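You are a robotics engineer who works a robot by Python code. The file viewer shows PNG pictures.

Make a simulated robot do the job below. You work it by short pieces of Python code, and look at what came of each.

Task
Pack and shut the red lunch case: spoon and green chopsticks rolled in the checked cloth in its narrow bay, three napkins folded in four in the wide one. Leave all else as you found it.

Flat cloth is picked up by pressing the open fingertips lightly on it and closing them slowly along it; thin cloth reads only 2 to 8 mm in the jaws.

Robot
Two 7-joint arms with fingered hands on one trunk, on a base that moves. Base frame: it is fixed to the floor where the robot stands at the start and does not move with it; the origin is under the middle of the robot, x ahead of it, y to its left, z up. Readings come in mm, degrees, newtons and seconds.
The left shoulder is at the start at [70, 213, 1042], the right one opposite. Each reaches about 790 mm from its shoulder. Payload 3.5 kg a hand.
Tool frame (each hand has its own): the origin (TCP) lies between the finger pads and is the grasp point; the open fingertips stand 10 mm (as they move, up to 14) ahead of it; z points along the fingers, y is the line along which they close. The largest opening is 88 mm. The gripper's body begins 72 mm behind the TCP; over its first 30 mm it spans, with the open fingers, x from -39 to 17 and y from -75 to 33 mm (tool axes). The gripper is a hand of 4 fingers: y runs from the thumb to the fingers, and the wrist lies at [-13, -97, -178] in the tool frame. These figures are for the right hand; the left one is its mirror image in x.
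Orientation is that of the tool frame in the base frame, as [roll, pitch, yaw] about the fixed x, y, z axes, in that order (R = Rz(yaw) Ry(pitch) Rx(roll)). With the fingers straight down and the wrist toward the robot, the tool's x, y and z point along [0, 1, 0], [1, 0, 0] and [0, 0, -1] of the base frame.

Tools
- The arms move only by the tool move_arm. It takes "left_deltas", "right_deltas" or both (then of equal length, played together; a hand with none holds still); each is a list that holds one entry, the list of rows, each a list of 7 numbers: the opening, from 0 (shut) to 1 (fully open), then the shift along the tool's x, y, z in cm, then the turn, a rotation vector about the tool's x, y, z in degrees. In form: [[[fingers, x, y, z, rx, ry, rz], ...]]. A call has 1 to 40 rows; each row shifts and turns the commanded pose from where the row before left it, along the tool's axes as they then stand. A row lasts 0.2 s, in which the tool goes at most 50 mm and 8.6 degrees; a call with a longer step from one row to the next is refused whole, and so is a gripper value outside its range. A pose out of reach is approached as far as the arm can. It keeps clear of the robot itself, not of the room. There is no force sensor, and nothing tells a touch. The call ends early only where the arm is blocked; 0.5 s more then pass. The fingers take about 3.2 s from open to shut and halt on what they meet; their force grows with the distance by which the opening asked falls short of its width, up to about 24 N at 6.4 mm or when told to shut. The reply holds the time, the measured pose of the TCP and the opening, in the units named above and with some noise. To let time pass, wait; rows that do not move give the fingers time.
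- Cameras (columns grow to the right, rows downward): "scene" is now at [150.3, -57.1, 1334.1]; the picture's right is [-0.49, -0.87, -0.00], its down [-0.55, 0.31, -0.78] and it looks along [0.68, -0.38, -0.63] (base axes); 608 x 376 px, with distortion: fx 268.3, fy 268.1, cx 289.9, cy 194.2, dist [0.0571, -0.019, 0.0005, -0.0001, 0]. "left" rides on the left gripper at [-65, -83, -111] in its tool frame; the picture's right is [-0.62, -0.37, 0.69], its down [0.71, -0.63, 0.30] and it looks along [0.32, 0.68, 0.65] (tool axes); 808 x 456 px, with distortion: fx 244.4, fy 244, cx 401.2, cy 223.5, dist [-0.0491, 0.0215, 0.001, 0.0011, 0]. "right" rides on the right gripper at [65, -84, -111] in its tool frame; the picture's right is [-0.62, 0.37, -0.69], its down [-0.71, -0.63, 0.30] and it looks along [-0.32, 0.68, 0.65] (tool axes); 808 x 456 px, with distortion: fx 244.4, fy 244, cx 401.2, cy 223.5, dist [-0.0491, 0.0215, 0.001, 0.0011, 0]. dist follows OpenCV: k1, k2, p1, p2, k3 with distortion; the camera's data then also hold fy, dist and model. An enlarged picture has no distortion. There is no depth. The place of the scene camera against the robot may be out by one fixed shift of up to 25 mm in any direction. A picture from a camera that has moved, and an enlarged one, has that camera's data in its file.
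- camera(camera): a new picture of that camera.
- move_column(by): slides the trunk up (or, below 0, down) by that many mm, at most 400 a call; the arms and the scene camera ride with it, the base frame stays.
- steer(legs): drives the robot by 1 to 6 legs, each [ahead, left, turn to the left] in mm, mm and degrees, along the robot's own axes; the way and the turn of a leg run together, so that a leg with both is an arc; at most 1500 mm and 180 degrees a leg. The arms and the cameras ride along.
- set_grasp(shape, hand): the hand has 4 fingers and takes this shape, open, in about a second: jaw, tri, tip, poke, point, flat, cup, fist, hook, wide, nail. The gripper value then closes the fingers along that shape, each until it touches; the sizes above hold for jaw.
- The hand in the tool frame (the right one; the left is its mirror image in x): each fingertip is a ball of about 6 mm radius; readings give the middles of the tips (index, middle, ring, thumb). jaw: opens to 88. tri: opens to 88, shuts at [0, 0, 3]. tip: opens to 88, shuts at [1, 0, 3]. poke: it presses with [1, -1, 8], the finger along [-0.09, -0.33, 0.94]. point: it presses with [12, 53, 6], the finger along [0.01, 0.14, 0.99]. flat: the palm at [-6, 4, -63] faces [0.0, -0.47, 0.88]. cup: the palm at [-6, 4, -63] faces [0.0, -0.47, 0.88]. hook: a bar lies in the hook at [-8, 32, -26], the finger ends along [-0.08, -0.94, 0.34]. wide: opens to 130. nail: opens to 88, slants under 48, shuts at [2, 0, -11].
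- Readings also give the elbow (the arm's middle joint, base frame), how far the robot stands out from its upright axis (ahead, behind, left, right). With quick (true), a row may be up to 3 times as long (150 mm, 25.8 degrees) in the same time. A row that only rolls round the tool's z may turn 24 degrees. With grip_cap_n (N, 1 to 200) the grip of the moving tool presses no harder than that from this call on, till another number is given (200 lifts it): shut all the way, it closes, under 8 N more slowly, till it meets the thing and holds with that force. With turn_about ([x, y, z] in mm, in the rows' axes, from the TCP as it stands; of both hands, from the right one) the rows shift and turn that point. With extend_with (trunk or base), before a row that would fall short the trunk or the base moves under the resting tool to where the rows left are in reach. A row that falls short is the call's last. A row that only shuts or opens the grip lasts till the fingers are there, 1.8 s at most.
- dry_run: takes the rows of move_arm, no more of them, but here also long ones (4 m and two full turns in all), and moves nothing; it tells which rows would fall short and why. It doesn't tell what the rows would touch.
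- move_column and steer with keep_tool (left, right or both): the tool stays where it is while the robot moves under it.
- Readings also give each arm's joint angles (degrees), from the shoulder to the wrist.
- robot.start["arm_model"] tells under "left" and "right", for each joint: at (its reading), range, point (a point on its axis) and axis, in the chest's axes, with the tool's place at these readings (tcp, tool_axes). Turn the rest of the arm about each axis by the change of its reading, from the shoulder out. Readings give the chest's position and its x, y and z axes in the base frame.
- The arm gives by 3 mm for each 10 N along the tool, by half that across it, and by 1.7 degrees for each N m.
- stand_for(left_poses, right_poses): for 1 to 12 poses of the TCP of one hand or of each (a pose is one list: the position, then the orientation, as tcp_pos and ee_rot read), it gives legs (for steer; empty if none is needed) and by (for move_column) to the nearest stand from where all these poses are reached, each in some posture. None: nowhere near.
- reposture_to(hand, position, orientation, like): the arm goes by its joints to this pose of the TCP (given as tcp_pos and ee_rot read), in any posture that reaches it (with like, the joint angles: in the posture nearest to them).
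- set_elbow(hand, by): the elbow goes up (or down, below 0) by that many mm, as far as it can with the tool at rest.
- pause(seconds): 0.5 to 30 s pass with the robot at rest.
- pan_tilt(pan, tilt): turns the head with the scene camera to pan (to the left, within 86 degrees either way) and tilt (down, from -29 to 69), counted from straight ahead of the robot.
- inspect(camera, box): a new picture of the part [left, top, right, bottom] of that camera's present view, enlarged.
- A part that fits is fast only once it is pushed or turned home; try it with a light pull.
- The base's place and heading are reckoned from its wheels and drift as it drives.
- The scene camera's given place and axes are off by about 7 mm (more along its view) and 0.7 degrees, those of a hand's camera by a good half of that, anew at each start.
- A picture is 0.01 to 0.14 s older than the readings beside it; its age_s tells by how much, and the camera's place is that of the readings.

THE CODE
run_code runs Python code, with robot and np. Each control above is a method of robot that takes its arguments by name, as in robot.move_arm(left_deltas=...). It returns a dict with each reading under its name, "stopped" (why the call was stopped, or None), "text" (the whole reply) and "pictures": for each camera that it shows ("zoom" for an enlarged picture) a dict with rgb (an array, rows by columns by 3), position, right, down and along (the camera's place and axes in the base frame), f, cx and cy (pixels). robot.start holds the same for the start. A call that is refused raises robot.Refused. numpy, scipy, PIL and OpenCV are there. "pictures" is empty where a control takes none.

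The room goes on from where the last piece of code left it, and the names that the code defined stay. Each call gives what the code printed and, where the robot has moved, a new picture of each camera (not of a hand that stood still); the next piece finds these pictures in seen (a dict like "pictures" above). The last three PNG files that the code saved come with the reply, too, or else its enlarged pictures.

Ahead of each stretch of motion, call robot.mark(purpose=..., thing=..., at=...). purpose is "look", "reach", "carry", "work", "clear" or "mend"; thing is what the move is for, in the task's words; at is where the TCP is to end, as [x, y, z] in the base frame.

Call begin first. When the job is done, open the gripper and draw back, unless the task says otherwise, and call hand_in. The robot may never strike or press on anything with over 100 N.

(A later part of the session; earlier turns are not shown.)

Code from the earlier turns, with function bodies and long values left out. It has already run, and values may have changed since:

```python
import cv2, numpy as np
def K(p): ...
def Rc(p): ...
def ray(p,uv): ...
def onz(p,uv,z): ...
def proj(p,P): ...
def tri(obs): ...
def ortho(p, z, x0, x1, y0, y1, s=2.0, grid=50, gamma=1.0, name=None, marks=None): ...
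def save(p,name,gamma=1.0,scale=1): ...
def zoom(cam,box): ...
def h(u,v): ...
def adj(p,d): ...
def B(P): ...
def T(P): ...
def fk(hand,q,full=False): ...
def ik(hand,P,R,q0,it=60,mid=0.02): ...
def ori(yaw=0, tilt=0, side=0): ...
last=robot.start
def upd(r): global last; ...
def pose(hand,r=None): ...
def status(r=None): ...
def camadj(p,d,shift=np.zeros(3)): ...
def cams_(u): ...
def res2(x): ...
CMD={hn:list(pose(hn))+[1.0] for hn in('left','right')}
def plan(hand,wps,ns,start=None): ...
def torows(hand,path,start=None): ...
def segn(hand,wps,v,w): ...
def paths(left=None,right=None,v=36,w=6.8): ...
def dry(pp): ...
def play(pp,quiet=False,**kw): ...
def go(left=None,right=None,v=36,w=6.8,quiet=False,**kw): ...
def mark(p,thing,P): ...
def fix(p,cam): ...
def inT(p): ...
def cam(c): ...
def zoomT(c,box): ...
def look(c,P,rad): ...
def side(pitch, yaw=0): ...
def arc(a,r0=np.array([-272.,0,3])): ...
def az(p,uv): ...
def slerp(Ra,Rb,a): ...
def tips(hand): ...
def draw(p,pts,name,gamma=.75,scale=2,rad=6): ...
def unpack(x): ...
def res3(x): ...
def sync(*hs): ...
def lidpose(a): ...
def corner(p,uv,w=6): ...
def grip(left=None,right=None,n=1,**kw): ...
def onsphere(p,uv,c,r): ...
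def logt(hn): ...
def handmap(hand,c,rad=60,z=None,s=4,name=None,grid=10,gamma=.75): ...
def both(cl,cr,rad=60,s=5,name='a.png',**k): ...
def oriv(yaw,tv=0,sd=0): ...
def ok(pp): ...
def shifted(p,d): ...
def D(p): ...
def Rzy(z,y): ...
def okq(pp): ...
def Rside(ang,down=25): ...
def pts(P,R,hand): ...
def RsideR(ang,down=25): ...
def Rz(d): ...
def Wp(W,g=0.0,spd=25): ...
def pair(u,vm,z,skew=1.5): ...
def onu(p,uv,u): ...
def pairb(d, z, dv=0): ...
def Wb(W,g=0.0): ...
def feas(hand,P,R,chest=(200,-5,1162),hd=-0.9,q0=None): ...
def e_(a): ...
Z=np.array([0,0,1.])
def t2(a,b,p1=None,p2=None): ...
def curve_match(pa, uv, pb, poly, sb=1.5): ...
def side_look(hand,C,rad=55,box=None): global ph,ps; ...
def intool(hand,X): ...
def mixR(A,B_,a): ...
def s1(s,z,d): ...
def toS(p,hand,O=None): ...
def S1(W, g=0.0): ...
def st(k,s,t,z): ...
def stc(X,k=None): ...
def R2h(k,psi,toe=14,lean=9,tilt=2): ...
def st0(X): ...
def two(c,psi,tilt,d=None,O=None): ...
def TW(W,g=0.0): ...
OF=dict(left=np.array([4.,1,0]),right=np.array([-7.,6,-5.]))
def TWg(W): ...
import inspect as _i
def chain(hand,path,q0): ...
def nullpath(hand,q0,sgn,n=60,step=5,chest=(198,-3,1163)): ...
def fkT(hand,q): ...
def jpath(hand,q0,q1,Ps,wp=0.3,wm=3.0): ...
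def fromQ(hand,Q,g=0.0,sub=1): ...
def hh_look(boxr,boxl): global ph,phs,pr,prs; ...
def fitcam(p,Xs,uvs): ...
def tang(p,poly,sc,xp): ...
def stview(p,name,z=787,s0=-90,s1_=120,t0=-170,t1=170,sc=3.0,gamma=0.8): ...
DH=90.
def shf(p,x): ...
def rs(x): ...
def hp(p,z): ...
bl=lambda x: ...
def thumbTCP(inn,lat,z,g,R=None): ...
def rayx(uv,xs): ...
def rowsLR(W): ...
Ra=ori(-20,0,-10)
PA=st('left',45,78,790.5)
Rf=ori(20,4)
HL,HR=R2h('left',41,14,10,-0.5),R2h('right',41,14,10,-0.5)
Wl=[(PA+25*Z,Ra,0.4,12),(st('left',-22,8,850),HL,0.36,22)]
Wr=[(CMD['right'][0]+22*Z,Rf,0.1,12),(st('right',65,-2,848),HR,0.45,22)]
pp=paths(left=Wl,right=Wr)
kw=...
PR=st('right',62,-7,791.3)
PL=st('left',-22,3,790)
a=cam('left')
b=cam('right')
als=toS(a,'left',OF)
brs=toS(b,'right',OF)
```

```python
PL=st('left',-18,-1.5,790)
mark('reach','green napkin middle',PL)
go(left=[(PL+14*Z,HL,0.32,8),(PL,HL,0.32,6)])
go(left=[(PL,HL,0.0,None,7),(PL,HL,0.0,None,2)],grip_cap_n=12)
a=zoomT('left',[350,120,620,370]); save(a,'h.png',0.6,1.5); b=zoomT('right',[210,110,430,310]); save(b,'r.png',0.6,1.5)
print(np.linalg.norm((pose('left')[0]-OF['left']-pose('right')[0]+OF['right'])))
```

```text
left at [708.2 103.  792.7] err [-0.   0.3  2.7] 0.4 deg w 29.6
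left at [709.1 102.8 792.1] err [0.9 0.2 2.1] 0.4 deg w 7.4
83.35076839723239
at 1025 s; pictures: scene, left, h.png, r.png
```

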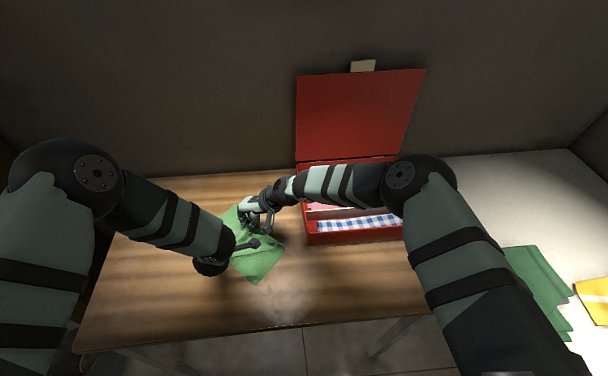

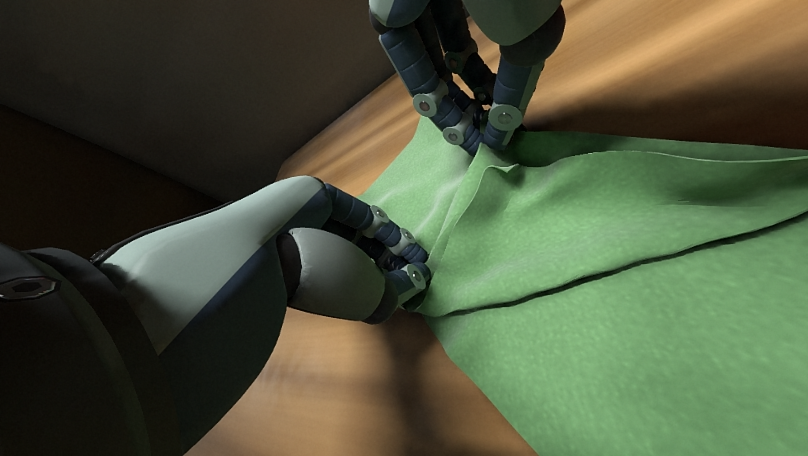

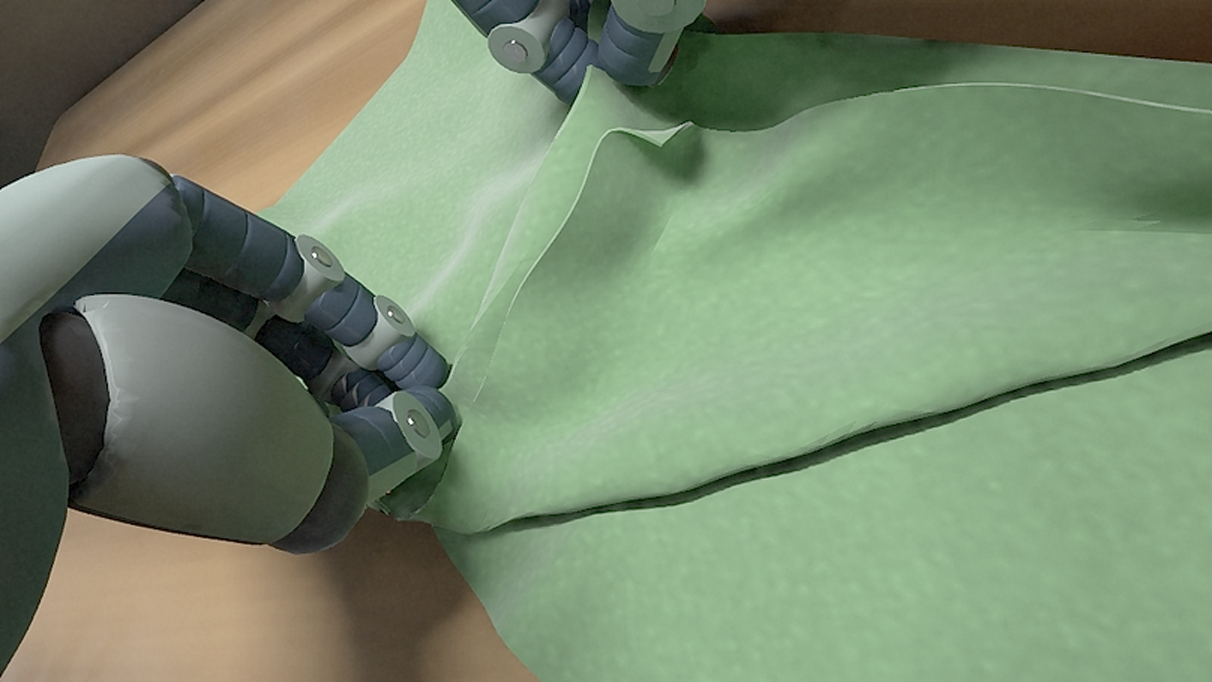

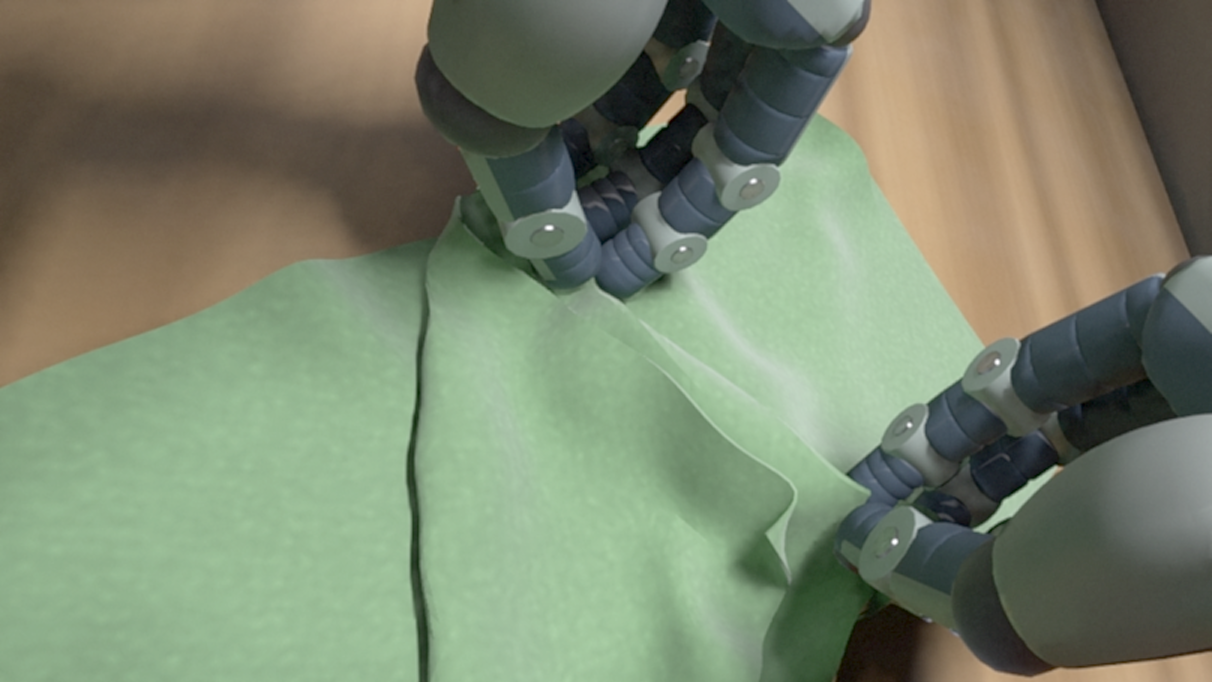

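```python
mark('work','green napkin',PL+160*Z)
go(left=[(PL+32*Z,HL,0.0,8)],right=[(PR+32*Z,HR,0.0,8)]); print(last['left_fingertips'])
a=zoomT('left',[350,120,680,400]); save(a,'h.png',0.6,1.5); b=zoomT('right',[190,110,450,340]); save(b,'r.png',0.6,1.5)
```

```text
left at [707.5 103.2 822.3] err [-0.7  0.5  0.3] 0.3 deg w 3.9
right at [750.9  46.7 818. ] err [ 1.  -0.5 -0.3] 0.2 deg w 4.7
[[-6.0, 4.9, 3.5], [9.1, 4.6, 2.4], [22.8, 2.6, 0.0], [-1.1, 0.3, -1.0]]
at 1027 s; pictures: scene, right, left, h.png, r.png
```

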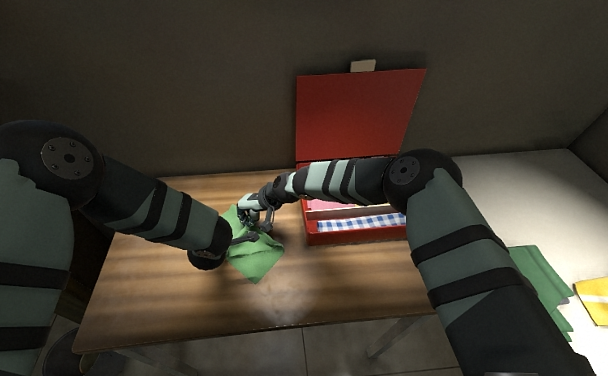

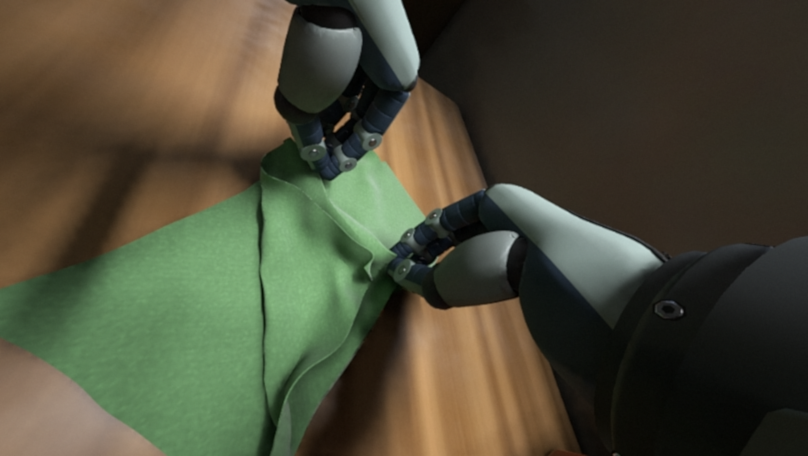

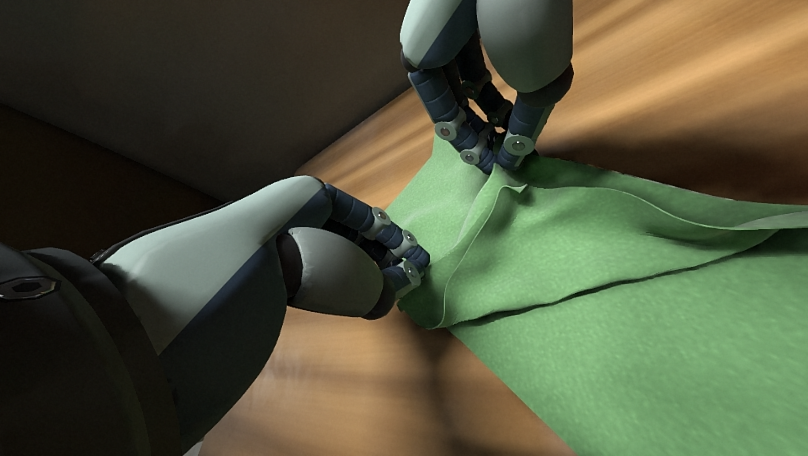

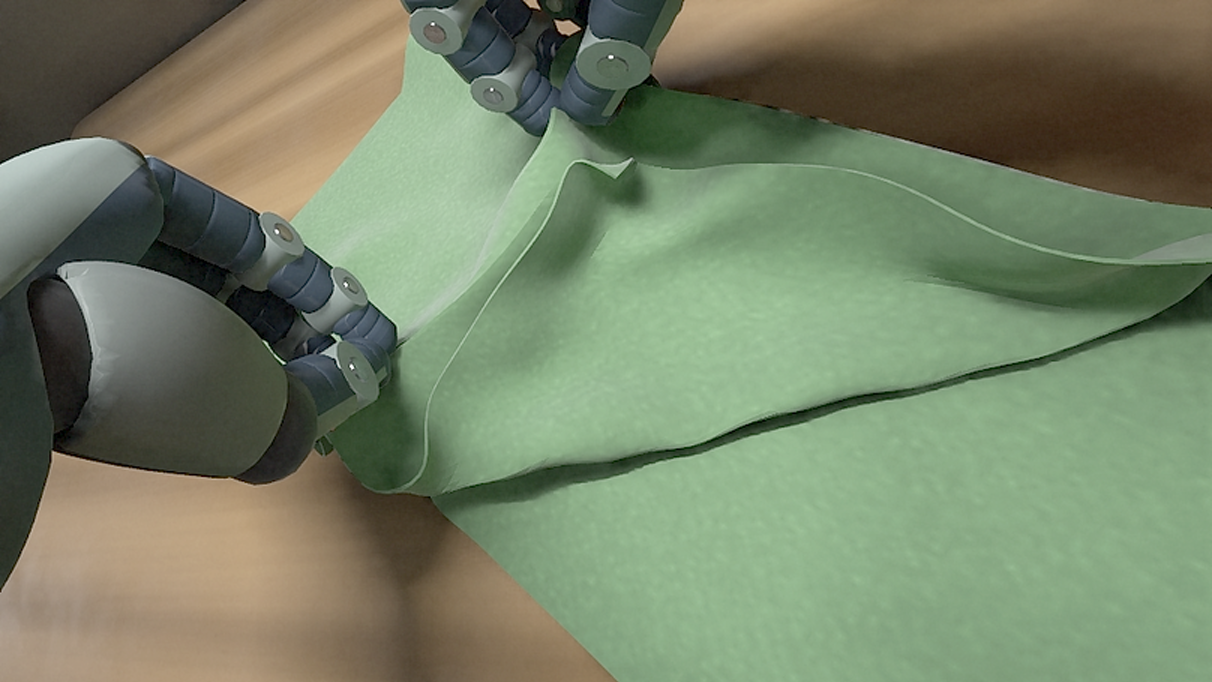

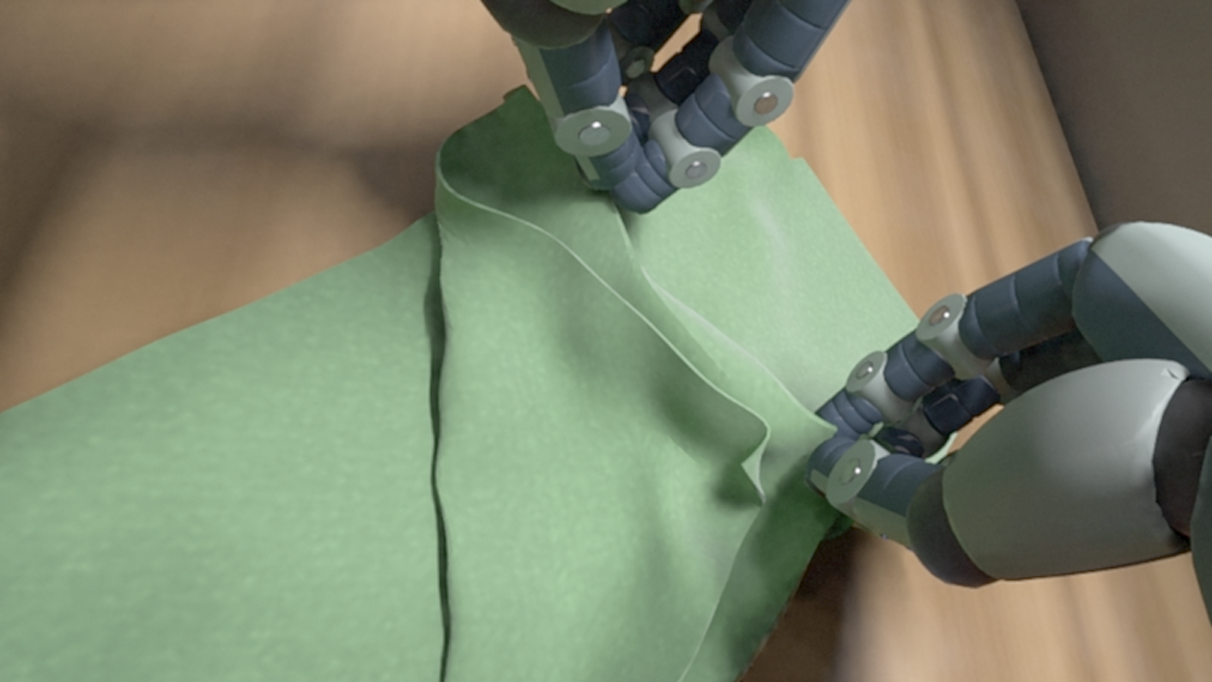

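```python
status()
print(DH)
p=cam('scene'); save(p,'s.png',1.0,2)
p=cam('left'); save(p,'l.png',1.0,1.5)
p=cam('right'); save(p,'r.png',1.0,1.5)
```

```text
left [707.5 103.2 822.3] z [0.11, -0.14, -0.98] y [0.89, 0.45, 0.03] w 3.9 jaw q [112.0, -2.0, 30.0, 108.0, 47.0, 29.0, 46.0] elb [ 550.  184. 1253.]
right [750.9  46.7 818. ] z [-0.12, 0.13, -0.98] y [0.58, 0.82, 0.03] w 4.7 jaw q [96.0, 4.0, 42.0, 70.0, 4.0, -14.0, -59.0] elb [ 558. -222. 1175.]
t 1025.9 stopped None chest [ 199.7    0.2 1164.1] base [184.6, -45.8, -15.3]
90.0
at 1027 s; pictures: s.png, l.png, r.png
```

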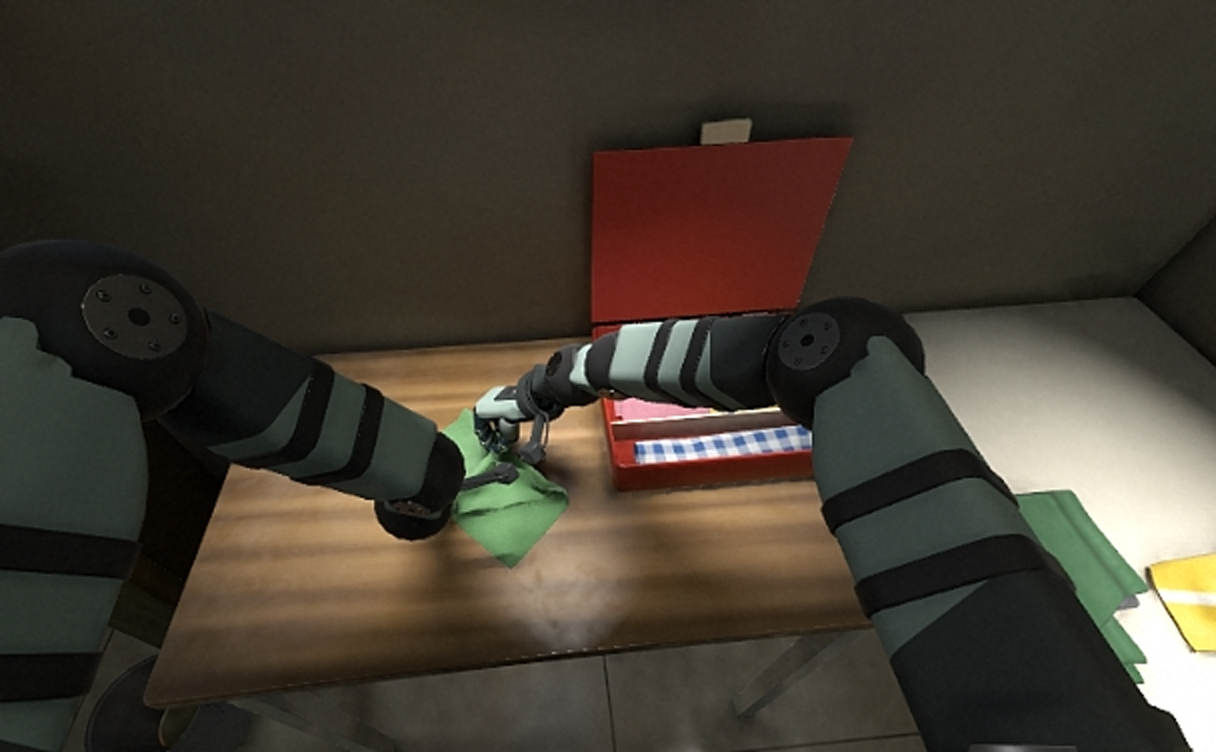

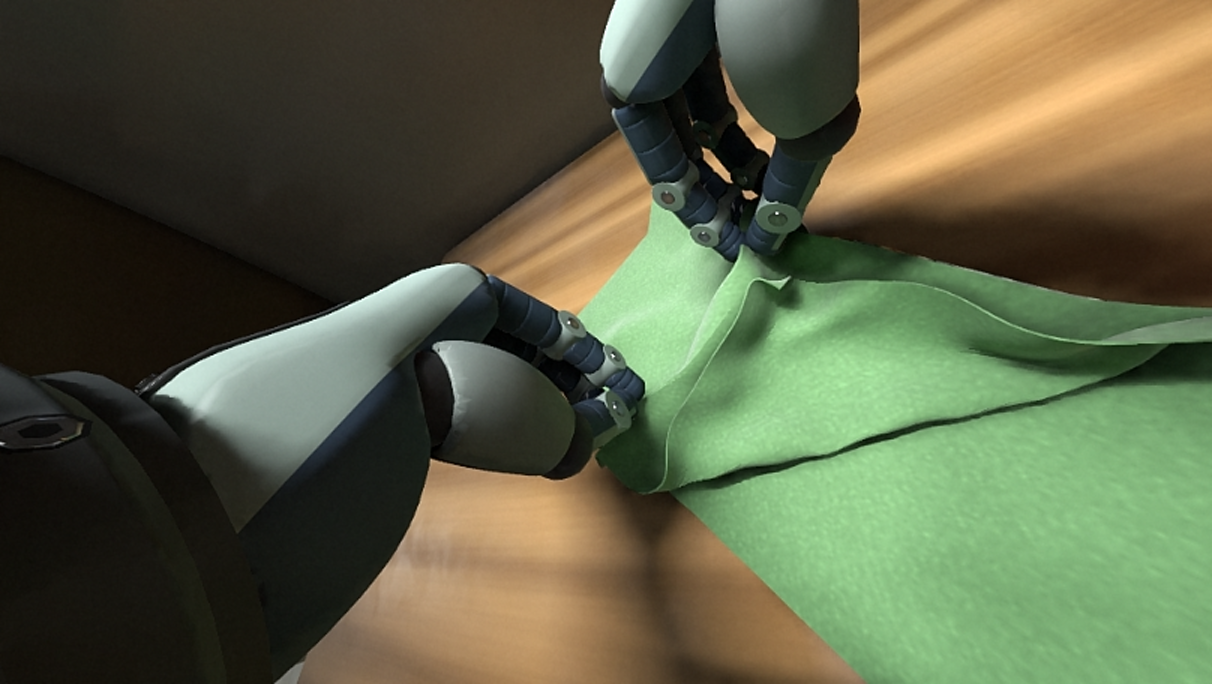

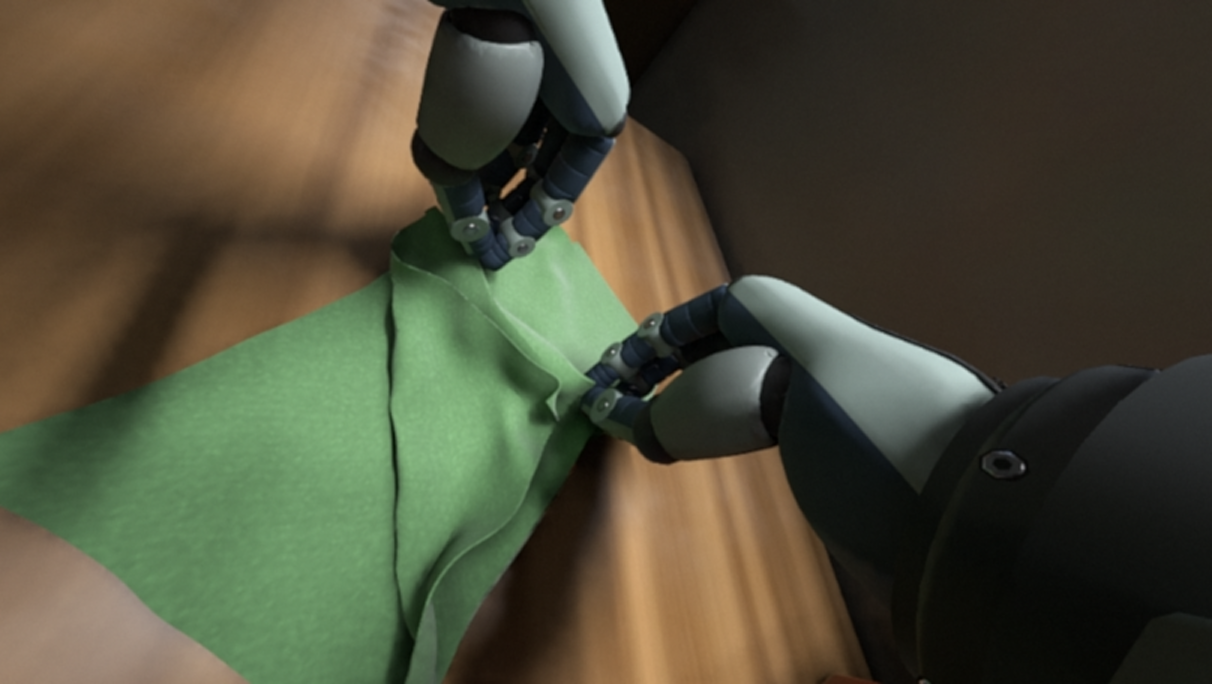

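```python
print(CMD['left'][0],CMD['right'][0],CMD['left'][2],CMD['right'][2])
L0,R0=CMD['left'][0].copy(),CMD['right'][0].copy()
a=L0-OF['left']; b=R0-OF['right']; c0=(a+b)/2; print(c0,np.linalg.norm((a-b)[:2]),np.degrees(np.arctan2(*(a-b)[1::-1]))-90,a-b)
DH=83.5
W=[([c0[0],c0[1],865],41,0,14),([c0[0],c0[1],950],41,1,20)]
pp=paths(**TW(W)); print(len(pp['left'])); print(okq(pp))
mark('work','green napkin (second fold)',two(*W[-1][:3])[1][0])
play(pp)
p=cam('scene'); save(look('scene',[c0[0],c0[1],870],170),'s.png',0.9)
p=cam('left'); save(p,'l.png',0.9,1.5)
p=cam('right'); save(p,'r.png',0.9,1.5)
```

```text
[708.2 102.7 822. ] [749.9  47.2 818.3] 0.0 0.0
[730.6  71.4 822.6] 80.18883962248108 41.06710372776942 [-52.7  60.5  -1.3]
Traceback (most recent call last):
  File "code354", line 6, in <module>
    pp=paths(**TW(W)); print(len(pp['left'])); print(okq(pp))
  File "code10", line 38, in paths
    N={k:segn(k,x,v,w) for k,x in W.items()}
         ~~~~^^^^^^^^^
  File "code10", line 32, in segn
    n=max(1,np.linalg.norm(Pn-P)/vv,np.degrees(np.linalg.norm(Rot.from_matrix(R.T@Rn).as_rotvec()))/w)
                                                              ~~~~~~~~~~~~~~~^^^^^^^^
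ValueError: Expected `matrix` to have shape (3, 3) or (N, 3, 3), got (3,)
at 1027 s; pictures: none, as the robot has not moved
```

```python
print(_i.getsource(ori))
import types
for n,f in list(globals().items()):
    if isinstance(f,types.FunctionType):
        try:
            nm=set(f.__code__.co_names)
            for c_ in f.__code__.co_consts:
                if isinstance(c_,types.CodeType): nm|=set(c_.co_names)
            u_=nm&{'R0','L0','a','b','c0','W','p','pp','f'}
            if u_: print(n,u_)
        except Exception as e: pass
print(HL,HR)
```

```text
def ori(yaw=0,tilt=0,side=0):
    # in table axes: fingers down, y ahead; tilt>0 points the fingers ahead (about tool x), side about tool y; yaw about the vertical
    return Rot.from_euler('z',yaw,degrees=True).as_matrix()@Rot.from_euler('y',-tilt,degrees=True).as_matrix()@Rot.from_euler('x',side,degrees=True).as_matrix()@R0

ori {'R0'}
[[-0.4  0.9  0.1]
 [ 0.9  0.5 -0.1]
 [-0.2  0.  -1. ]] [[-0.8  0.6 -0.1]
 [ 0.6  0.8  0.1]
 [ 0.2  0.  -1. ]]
at 1027 s; pictures: none, as the robot has not moved
```

```python
R0=np.array([[0,1,0],[1,0,0],[0,0,-1.]])
print(np.abs(R2h('left',41,14,10,-0.5)-HL).max(), np.abs(R2h('right',41,14,10,-0.5)-HR).max())
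assert np.abs(R2h('left',41,14,10,-0.5)-HL).max()<1e-6
DH=80.2
W=[([c0[0],c0[1],865],41,0,14),([c0[0],c0[1],950],41,1,20)]
pp=paths(**TW(W)); print(len(pp['left'])); print(okq(pp))
mark('work','green napkin (second fold)',two(*W[-1][:3])[1][0])
play(pp)
p=cam('scene'); save(look('scene',[c0[0],c0[1],870],170),'s.png',0.9)
p=cam('left'); save(p,'l.png',0.9,1.5)
p=cam('right'); save(p,'r.png',0.9,1.5)
```

```text
0.0 0.0
9
True
left at [707.1 103.  950.2] err [-1.2  0.3  0.2] 0.3 deg w 3.1
right at [751.1  46.9 945.4] err [ 1.2 -0.3  0.4] 0.3 deg w 4.7
at 1031 s; pictures: scene, right, left, s.png, l.png, r.png
```

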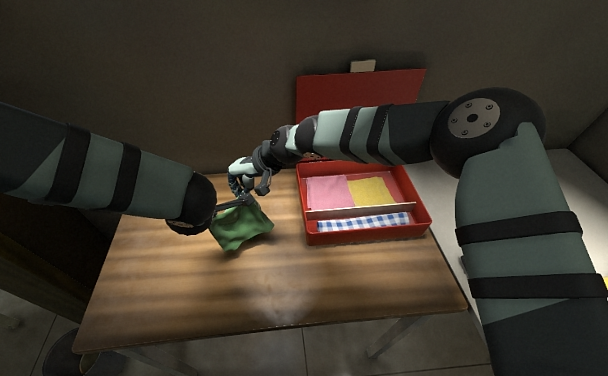

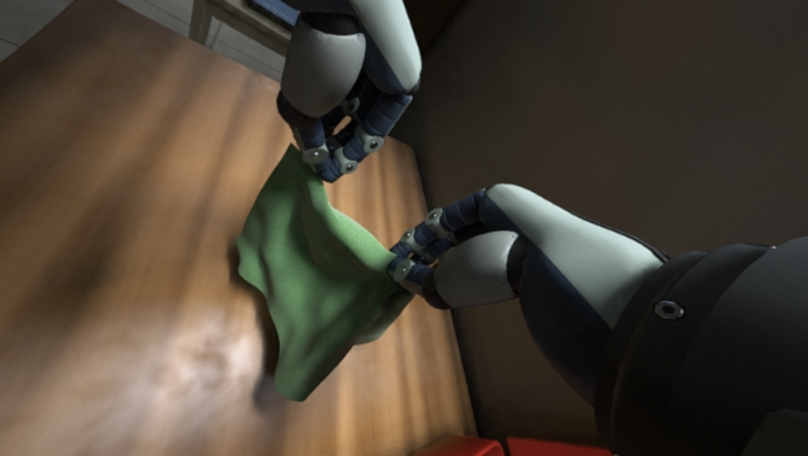

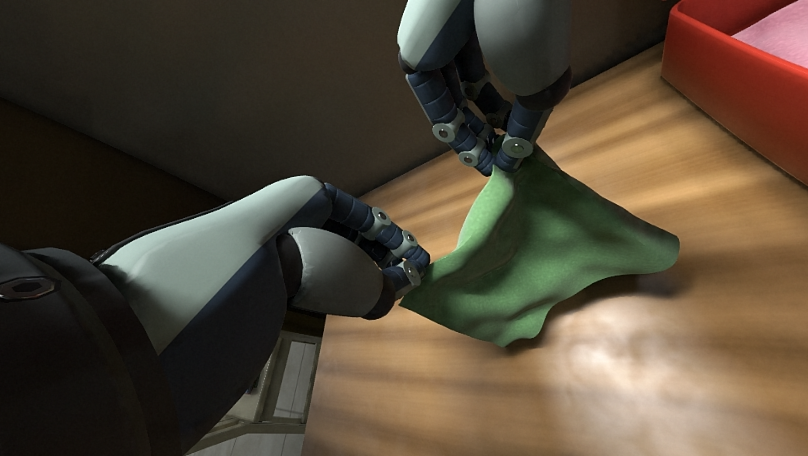

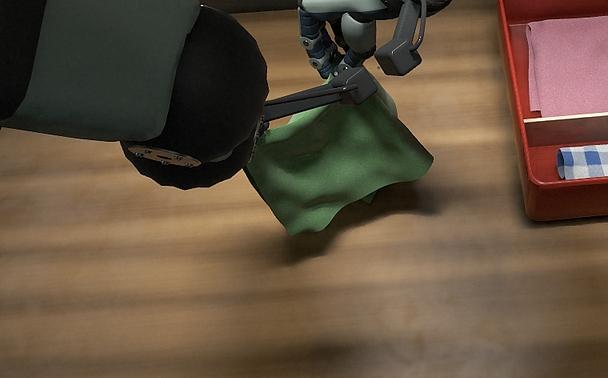

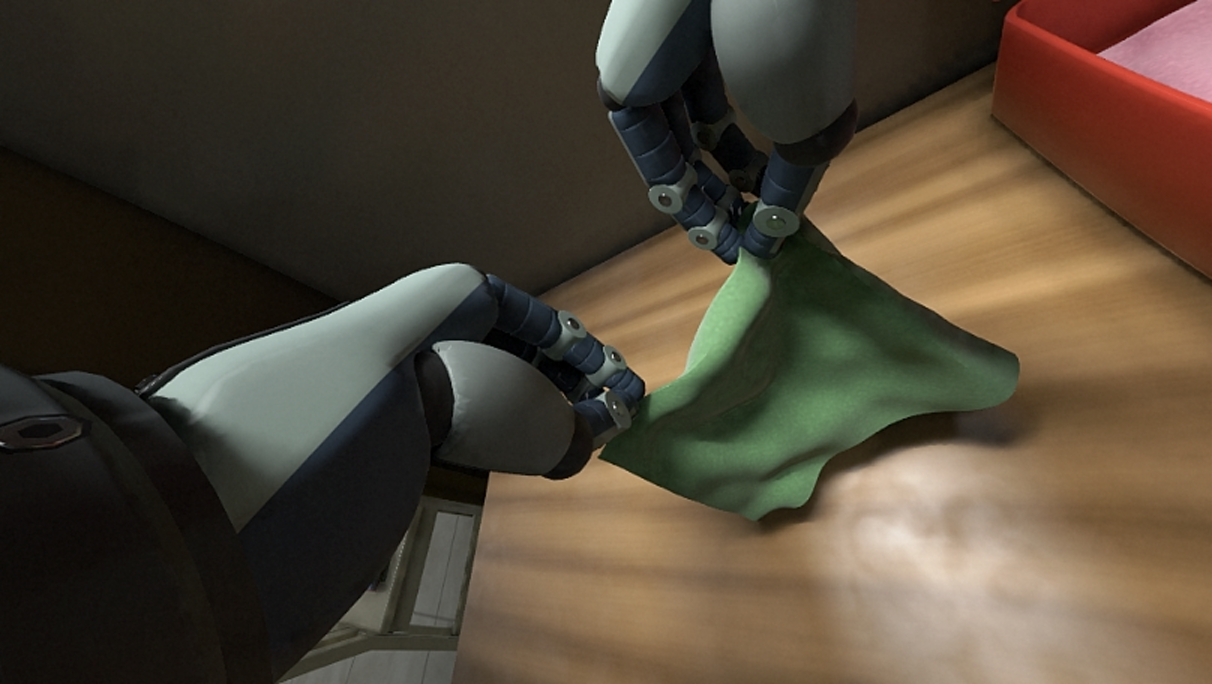

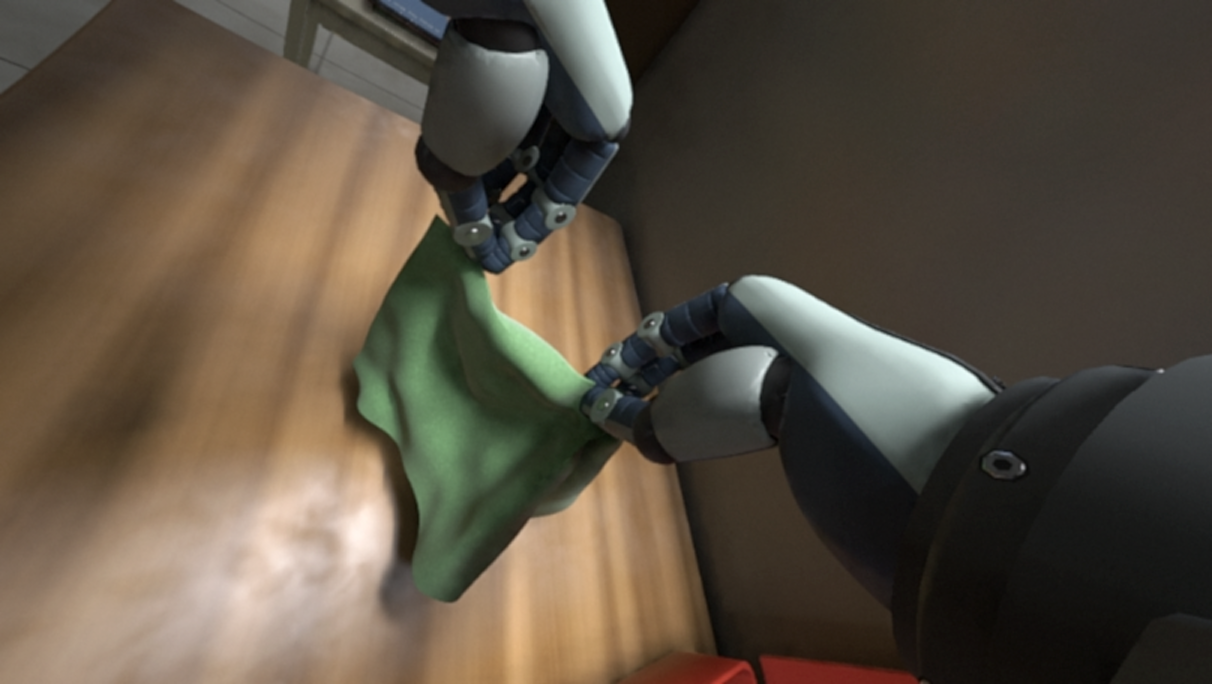

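```python
ps=zoomT('scene',[195,180,295,265]); save(ps,'s.png',0.7,1.5)
pl=zoomT('left',[380,120,700,370]); save(pl,'l.png',0.7,1.5)
pr=zoomT('right',[200,120,440,420]); save(pr,'r.png',0.7,1.5)
print(ps['rgb'].shape,pl['rgb'].shape,pr['rgb'].shape)
```

```text
(378, 608, 3) (455, 808, 3) (455, 808, 3)
at 1031 s; pictures: s.png, l.png, r.png
```

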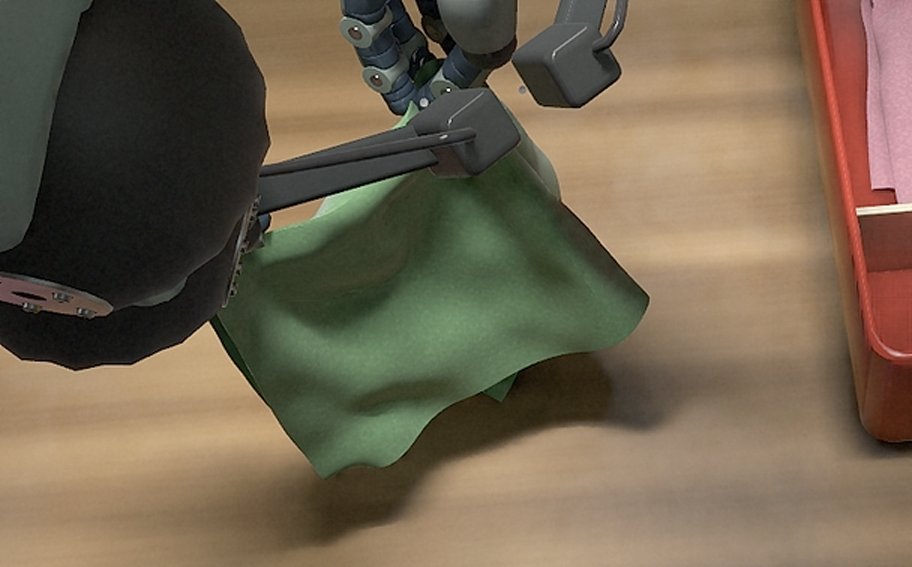

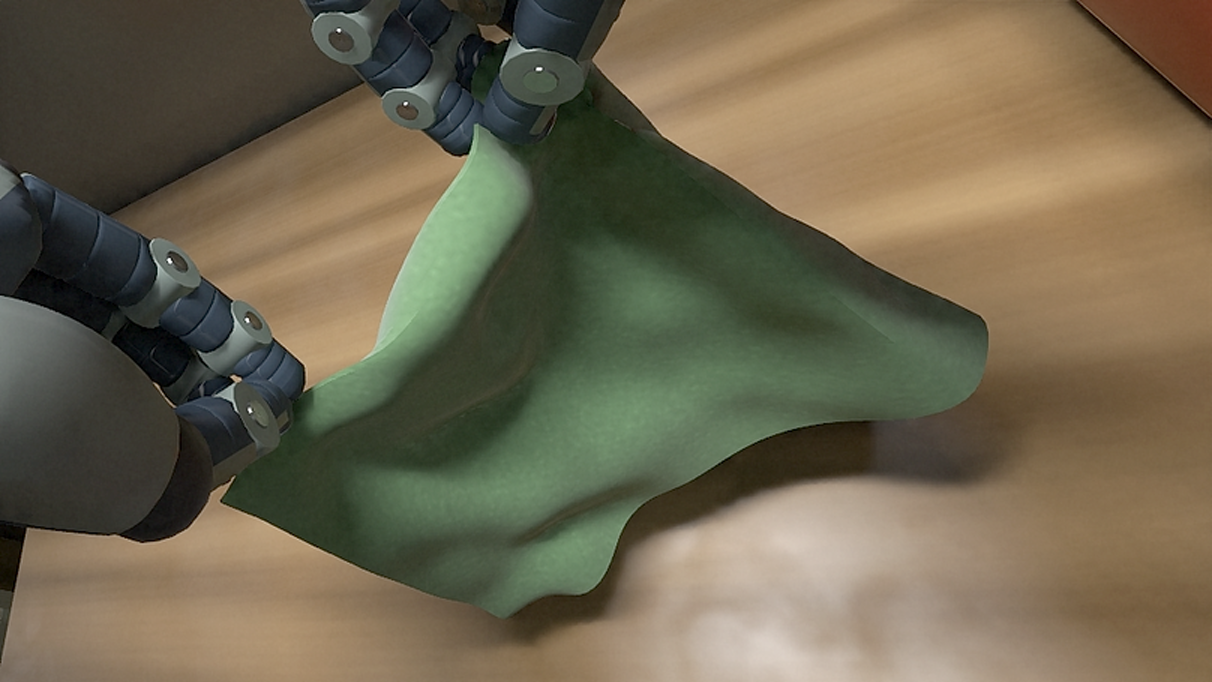

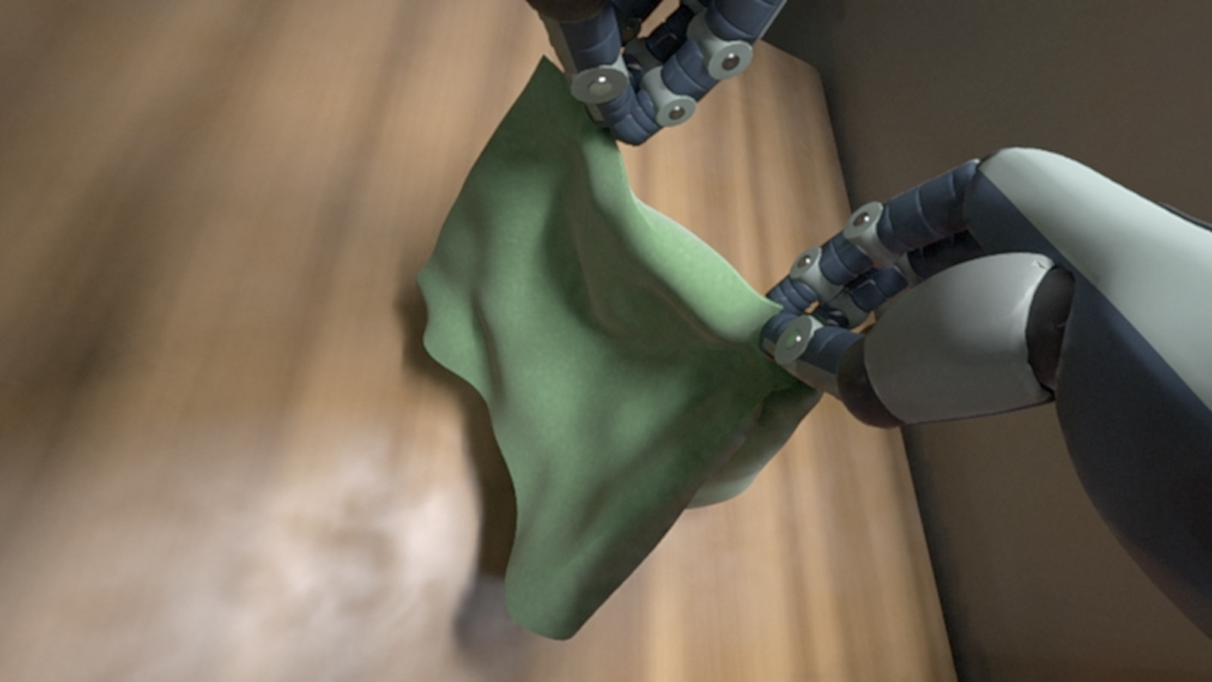

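```python
def rel(X):
    X=np.array(X)-[c0[0],c0[1],0]; return np.array([X@e_(41),X@e_(131),X[2]]).round(0)
for z in(783,800,820,840): print(z,rel(onz(ps,np.array([502,401])/1.5,z)))
pl_=toS(pl,'left',OF); pr_=toS(pr,'right',OF)
def tt(s_,l_,r_):
    o=[]
    if s_: o.append((ps,np.array(s_)/1.5))
    if l_: o.append((pl_,np.array(l_)/1.5))
    if r_: o.append((pr_,np.array(r_)/1.5))
    return tri(o)
for nm,x in dict(outerLcorner=((322,477),(505,617),(418,273)),topL=(None,(221,499),(545,57)),foldcorner=((648,300),(988,325),(565,638))).items():
    r_=tt(*x); print(nm,r_, rel(r_[0]) if isinstance(r_,tuple) else rel(r_))
```

```text
783 [-24. -27. 783.]
800 [-32. -22. 800.]
820 [-43. -16. 820.]
840 [-53. -10. 840.]
outerLcorner (array([674.7,  96. , 835.7]), [0.9, 2.1, 1.3]) [-26.  55. 836.]
topL (array([688. , 117.9, 945.3]), [0.3, 0.3]) [ -2.  63. 945.]
foldcorner (array([727.6, -29.1, 855.6]), [0.7, 1.7, 2.0]) [-68. -74. 856.]
at 1031 s; pictures: none, as the robot has not moved
```

```python
import linecache
ks=sorted([k for k in linecache.cache if k.startswith('code')],key=lambda k:int(k[4:]))
print(len(ks),ks[-3:])
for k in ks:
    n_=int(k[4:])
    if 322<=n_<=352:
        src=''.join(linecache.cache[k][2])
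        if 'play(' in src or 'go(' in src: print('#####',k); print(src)
```

```text
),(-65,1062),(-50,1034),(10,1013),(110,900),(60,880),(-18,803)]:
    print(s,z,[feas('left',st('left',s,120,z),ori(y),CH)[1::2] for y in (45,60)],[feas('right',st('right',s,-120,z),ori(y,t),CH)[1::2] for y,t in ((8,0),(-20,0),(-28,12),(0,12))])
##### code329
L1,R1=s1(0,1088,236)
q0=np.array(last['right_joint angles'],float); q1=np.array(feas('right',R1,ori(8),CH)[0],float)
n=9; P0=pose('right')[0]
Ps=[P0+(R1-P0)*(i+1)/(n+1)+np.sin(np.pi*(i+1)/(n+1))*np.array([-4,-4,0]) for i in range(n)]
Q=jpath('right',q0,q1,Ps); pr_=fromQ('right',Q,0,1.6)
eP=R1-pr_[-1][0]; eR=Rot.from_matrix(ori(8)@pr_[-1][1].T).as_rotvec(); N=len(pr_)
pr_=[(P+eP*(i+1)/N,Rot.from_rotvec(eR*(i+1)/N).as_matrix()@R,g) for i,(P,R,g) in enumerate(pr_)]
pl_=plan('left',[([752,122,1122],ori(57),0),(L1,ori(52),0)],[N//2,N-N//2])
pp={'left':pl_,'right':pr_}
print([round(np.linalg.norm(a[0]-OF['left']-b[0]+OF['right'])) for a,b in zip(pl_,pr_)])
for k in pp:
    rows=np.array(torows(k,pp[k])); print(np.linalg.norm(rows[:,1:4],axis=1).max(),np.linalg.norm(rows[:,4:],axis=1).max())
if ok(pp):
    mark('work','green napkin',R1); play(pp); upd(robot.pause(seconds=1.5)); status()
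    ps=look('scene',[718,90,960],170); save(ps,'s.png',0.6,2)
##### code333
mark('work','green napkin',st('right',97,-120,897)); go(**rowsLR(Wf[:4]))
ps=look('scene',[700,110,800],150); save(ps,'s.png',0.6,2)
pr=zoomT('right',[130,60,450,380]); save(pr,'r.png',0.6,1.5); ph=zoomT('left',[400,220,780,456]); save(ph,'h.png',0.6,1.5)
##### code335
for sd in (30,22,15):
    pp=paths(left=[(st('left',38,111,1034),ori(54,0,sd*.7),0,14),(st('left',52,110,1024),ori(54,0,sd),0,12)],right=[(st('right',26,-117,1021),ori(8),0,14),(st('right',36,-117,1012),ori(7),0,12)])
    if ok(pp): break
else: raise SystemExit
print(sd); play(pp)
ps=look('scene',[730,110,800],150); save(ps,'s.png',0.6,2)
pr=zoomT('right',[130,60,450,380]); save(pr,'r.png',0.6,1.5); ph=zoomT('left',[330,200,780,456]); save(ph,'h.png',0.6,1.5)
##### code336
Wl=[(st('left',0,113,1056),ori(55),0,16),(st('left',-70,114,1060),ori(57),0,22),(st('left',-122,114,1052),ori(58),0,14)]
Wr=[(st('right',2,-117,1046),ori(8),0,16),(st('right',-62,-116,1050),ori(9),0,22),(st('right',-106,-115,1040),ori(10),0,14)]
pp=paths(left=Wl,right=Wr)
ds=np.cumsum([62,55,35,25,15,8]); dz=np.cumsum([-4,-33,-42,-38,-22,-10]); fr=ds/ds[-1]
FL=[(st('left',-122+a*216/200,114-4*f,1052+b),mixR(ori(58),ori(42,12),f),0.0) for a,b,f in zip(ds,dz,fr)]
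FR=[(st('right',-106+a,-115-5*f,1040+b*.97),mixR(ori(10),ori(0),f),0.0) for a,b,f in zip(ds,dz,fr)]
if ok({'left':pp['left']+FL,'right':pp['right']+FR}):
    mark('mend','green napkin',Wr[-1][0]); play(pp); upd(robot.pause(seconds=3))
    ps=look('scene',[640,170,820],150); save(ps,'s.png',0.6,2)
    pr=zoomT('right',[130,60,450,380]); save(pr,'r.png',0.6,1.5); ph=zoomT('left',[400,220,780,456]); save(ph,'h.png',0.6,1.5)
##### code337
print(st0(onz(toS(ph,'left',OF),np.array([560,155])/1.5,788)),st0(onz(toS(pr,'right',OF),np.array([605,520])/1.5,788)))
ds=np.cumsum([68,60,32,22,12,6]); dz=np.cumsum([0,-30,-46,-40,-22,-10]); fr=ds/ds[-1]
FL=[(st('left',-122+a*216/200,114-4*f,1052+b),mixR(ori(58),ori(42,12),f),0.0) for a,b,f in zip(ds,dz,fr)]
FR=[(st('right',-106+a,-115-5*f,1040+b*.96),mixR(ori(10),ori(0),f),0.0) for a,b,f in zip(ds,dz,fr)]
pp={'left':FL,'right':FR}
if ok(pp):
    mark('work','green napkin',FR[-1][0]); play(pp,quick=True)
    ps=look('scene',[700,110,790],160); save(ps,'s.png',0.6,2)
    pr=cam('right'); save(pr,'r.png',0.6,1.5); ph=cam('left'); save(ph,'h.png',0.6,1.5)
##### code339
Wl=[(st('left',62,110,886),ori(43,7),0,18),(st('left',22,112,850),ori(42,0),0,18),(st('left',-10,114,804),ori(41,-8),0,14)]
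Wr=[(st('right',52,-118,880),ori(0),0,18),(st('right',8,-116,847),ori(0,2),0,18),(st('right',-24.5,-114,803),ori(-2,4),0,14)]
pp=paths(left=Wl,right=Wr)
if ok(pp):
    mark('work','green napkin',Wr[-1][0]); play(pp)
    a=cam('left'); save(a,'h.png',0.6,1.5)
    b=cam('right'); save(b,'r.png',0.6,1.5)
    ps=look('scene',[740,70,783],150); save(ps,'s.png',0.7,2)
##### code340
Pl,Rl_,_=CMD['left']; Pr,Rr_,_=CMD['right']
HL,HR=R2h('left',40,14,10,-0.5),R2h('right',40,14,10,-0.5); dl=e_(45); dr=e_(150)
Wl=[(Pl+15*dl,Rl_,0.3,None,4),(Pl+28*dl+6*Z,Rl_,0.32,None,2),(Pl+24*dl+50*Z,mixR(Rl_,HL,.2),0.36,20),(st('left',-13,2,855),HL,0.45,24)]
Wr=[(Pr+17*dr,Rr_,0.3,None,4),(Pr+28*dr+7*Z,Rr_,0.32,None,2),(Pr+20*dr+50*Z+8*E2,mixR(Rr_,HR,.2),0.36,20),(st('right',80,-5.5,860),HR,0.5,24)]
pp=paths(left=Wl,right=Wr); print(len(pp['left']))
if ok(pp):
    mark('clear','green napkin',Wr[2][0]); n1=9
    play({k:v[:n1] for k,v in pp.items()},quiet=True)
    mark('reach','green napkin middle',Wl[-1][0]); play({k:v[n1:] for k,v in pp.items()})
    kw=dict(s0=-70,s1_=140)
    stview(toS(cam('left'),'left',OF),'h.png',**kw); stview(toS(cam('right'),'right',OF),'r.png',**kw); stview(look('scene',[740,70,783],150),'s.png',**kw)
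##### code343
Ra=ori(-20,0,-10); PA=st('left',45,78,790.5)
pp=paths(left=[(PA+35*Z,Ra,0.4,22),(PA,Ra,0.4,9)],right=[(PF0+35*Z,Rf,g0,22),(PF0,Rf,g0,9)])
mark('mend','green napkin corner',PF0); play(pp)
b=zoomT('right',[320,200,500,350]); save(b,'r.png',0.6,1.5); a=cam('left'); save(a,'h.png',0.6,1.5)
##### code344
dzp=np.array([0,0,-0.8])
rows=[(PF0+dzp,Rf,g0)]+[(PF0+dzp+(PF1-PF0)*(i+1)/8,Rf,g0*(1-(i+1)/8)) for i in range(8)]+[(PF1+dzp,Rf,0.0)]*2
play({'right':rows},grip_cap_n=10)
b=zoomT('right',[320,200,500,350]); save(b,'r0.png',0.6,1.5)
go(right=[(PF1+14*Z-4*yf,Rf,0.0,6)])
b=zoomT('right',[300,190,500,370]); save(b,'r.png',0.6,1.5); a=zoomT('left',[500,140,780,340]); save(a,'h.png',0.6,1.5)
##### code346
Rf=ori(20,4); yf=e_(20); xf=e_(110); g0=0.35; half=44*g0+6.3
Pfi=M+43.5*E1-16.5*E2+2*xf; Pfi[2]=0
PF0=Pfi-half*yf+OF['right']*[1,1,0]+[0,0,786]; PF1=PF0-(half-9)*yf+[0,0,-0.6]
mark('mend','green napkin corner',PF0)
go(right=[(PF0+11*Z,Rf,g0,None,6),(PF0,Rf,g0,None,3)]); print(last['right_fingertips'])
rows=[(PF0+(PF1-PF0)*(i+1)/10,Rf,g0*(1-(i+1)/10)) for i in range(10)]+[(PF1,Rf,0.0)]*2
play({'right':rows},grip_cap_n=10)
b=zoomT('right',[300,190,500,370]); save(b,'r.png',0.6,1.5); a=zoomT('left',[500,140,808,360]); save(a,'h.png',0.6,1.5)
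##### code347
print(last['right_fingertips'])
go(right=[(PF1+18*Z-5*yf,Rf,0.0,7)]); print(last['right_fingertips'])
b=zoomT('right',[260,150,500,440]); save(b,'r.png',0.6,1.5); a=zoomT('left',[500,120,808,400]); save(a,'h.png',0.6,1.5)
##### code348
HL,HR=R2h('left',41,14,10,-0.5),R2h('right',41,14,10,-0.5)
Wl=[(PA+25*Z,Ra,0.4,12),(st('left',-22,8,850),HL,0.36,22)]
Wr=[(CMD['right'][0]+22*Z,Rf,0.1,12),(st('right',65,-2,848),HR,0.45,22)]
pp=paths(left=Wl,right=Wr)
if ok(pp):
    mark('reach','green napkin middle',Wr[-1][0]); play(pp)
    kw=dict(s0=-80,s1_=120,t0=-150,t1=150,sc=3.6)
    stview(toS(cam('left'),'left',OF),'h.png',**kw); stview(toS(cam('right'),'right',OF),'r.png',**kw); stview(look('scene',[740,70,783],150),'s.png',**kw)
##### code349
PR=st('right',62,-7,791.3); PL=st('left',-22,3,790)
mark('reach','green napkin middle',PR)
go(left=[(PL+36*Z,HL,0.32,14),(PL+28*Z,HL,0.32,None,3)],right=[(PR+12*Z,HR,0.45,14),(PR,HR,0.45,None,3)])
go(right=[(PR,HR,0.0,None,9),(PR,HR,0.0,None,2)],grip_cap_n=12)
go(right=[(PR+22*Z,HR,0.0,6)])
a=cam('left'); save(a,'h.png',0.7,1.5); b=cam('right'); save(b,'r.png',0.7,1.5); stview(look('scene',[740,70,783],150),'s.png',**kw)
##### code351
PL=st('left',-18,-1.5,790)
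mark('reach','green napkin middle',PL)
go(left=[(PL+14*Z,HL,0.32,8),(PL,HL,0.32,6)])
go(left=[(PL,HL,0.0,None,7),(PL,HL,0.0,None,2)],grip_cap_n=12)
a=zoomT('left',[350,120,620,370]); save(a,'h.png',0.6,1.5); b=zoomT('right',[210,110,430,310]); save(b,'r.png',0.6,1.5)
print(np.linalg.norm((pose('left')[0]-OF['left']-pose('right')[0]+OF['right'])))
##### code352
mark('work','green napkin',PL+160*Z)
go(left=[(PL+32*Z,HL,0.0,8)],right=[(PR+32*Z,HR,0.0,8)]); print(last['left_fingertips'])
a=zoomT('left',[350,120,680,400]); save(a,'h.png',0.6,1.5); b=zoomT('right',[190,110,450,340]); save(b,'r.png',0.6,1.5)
at 1031 s; pictures: none, as the robot has not moved
```

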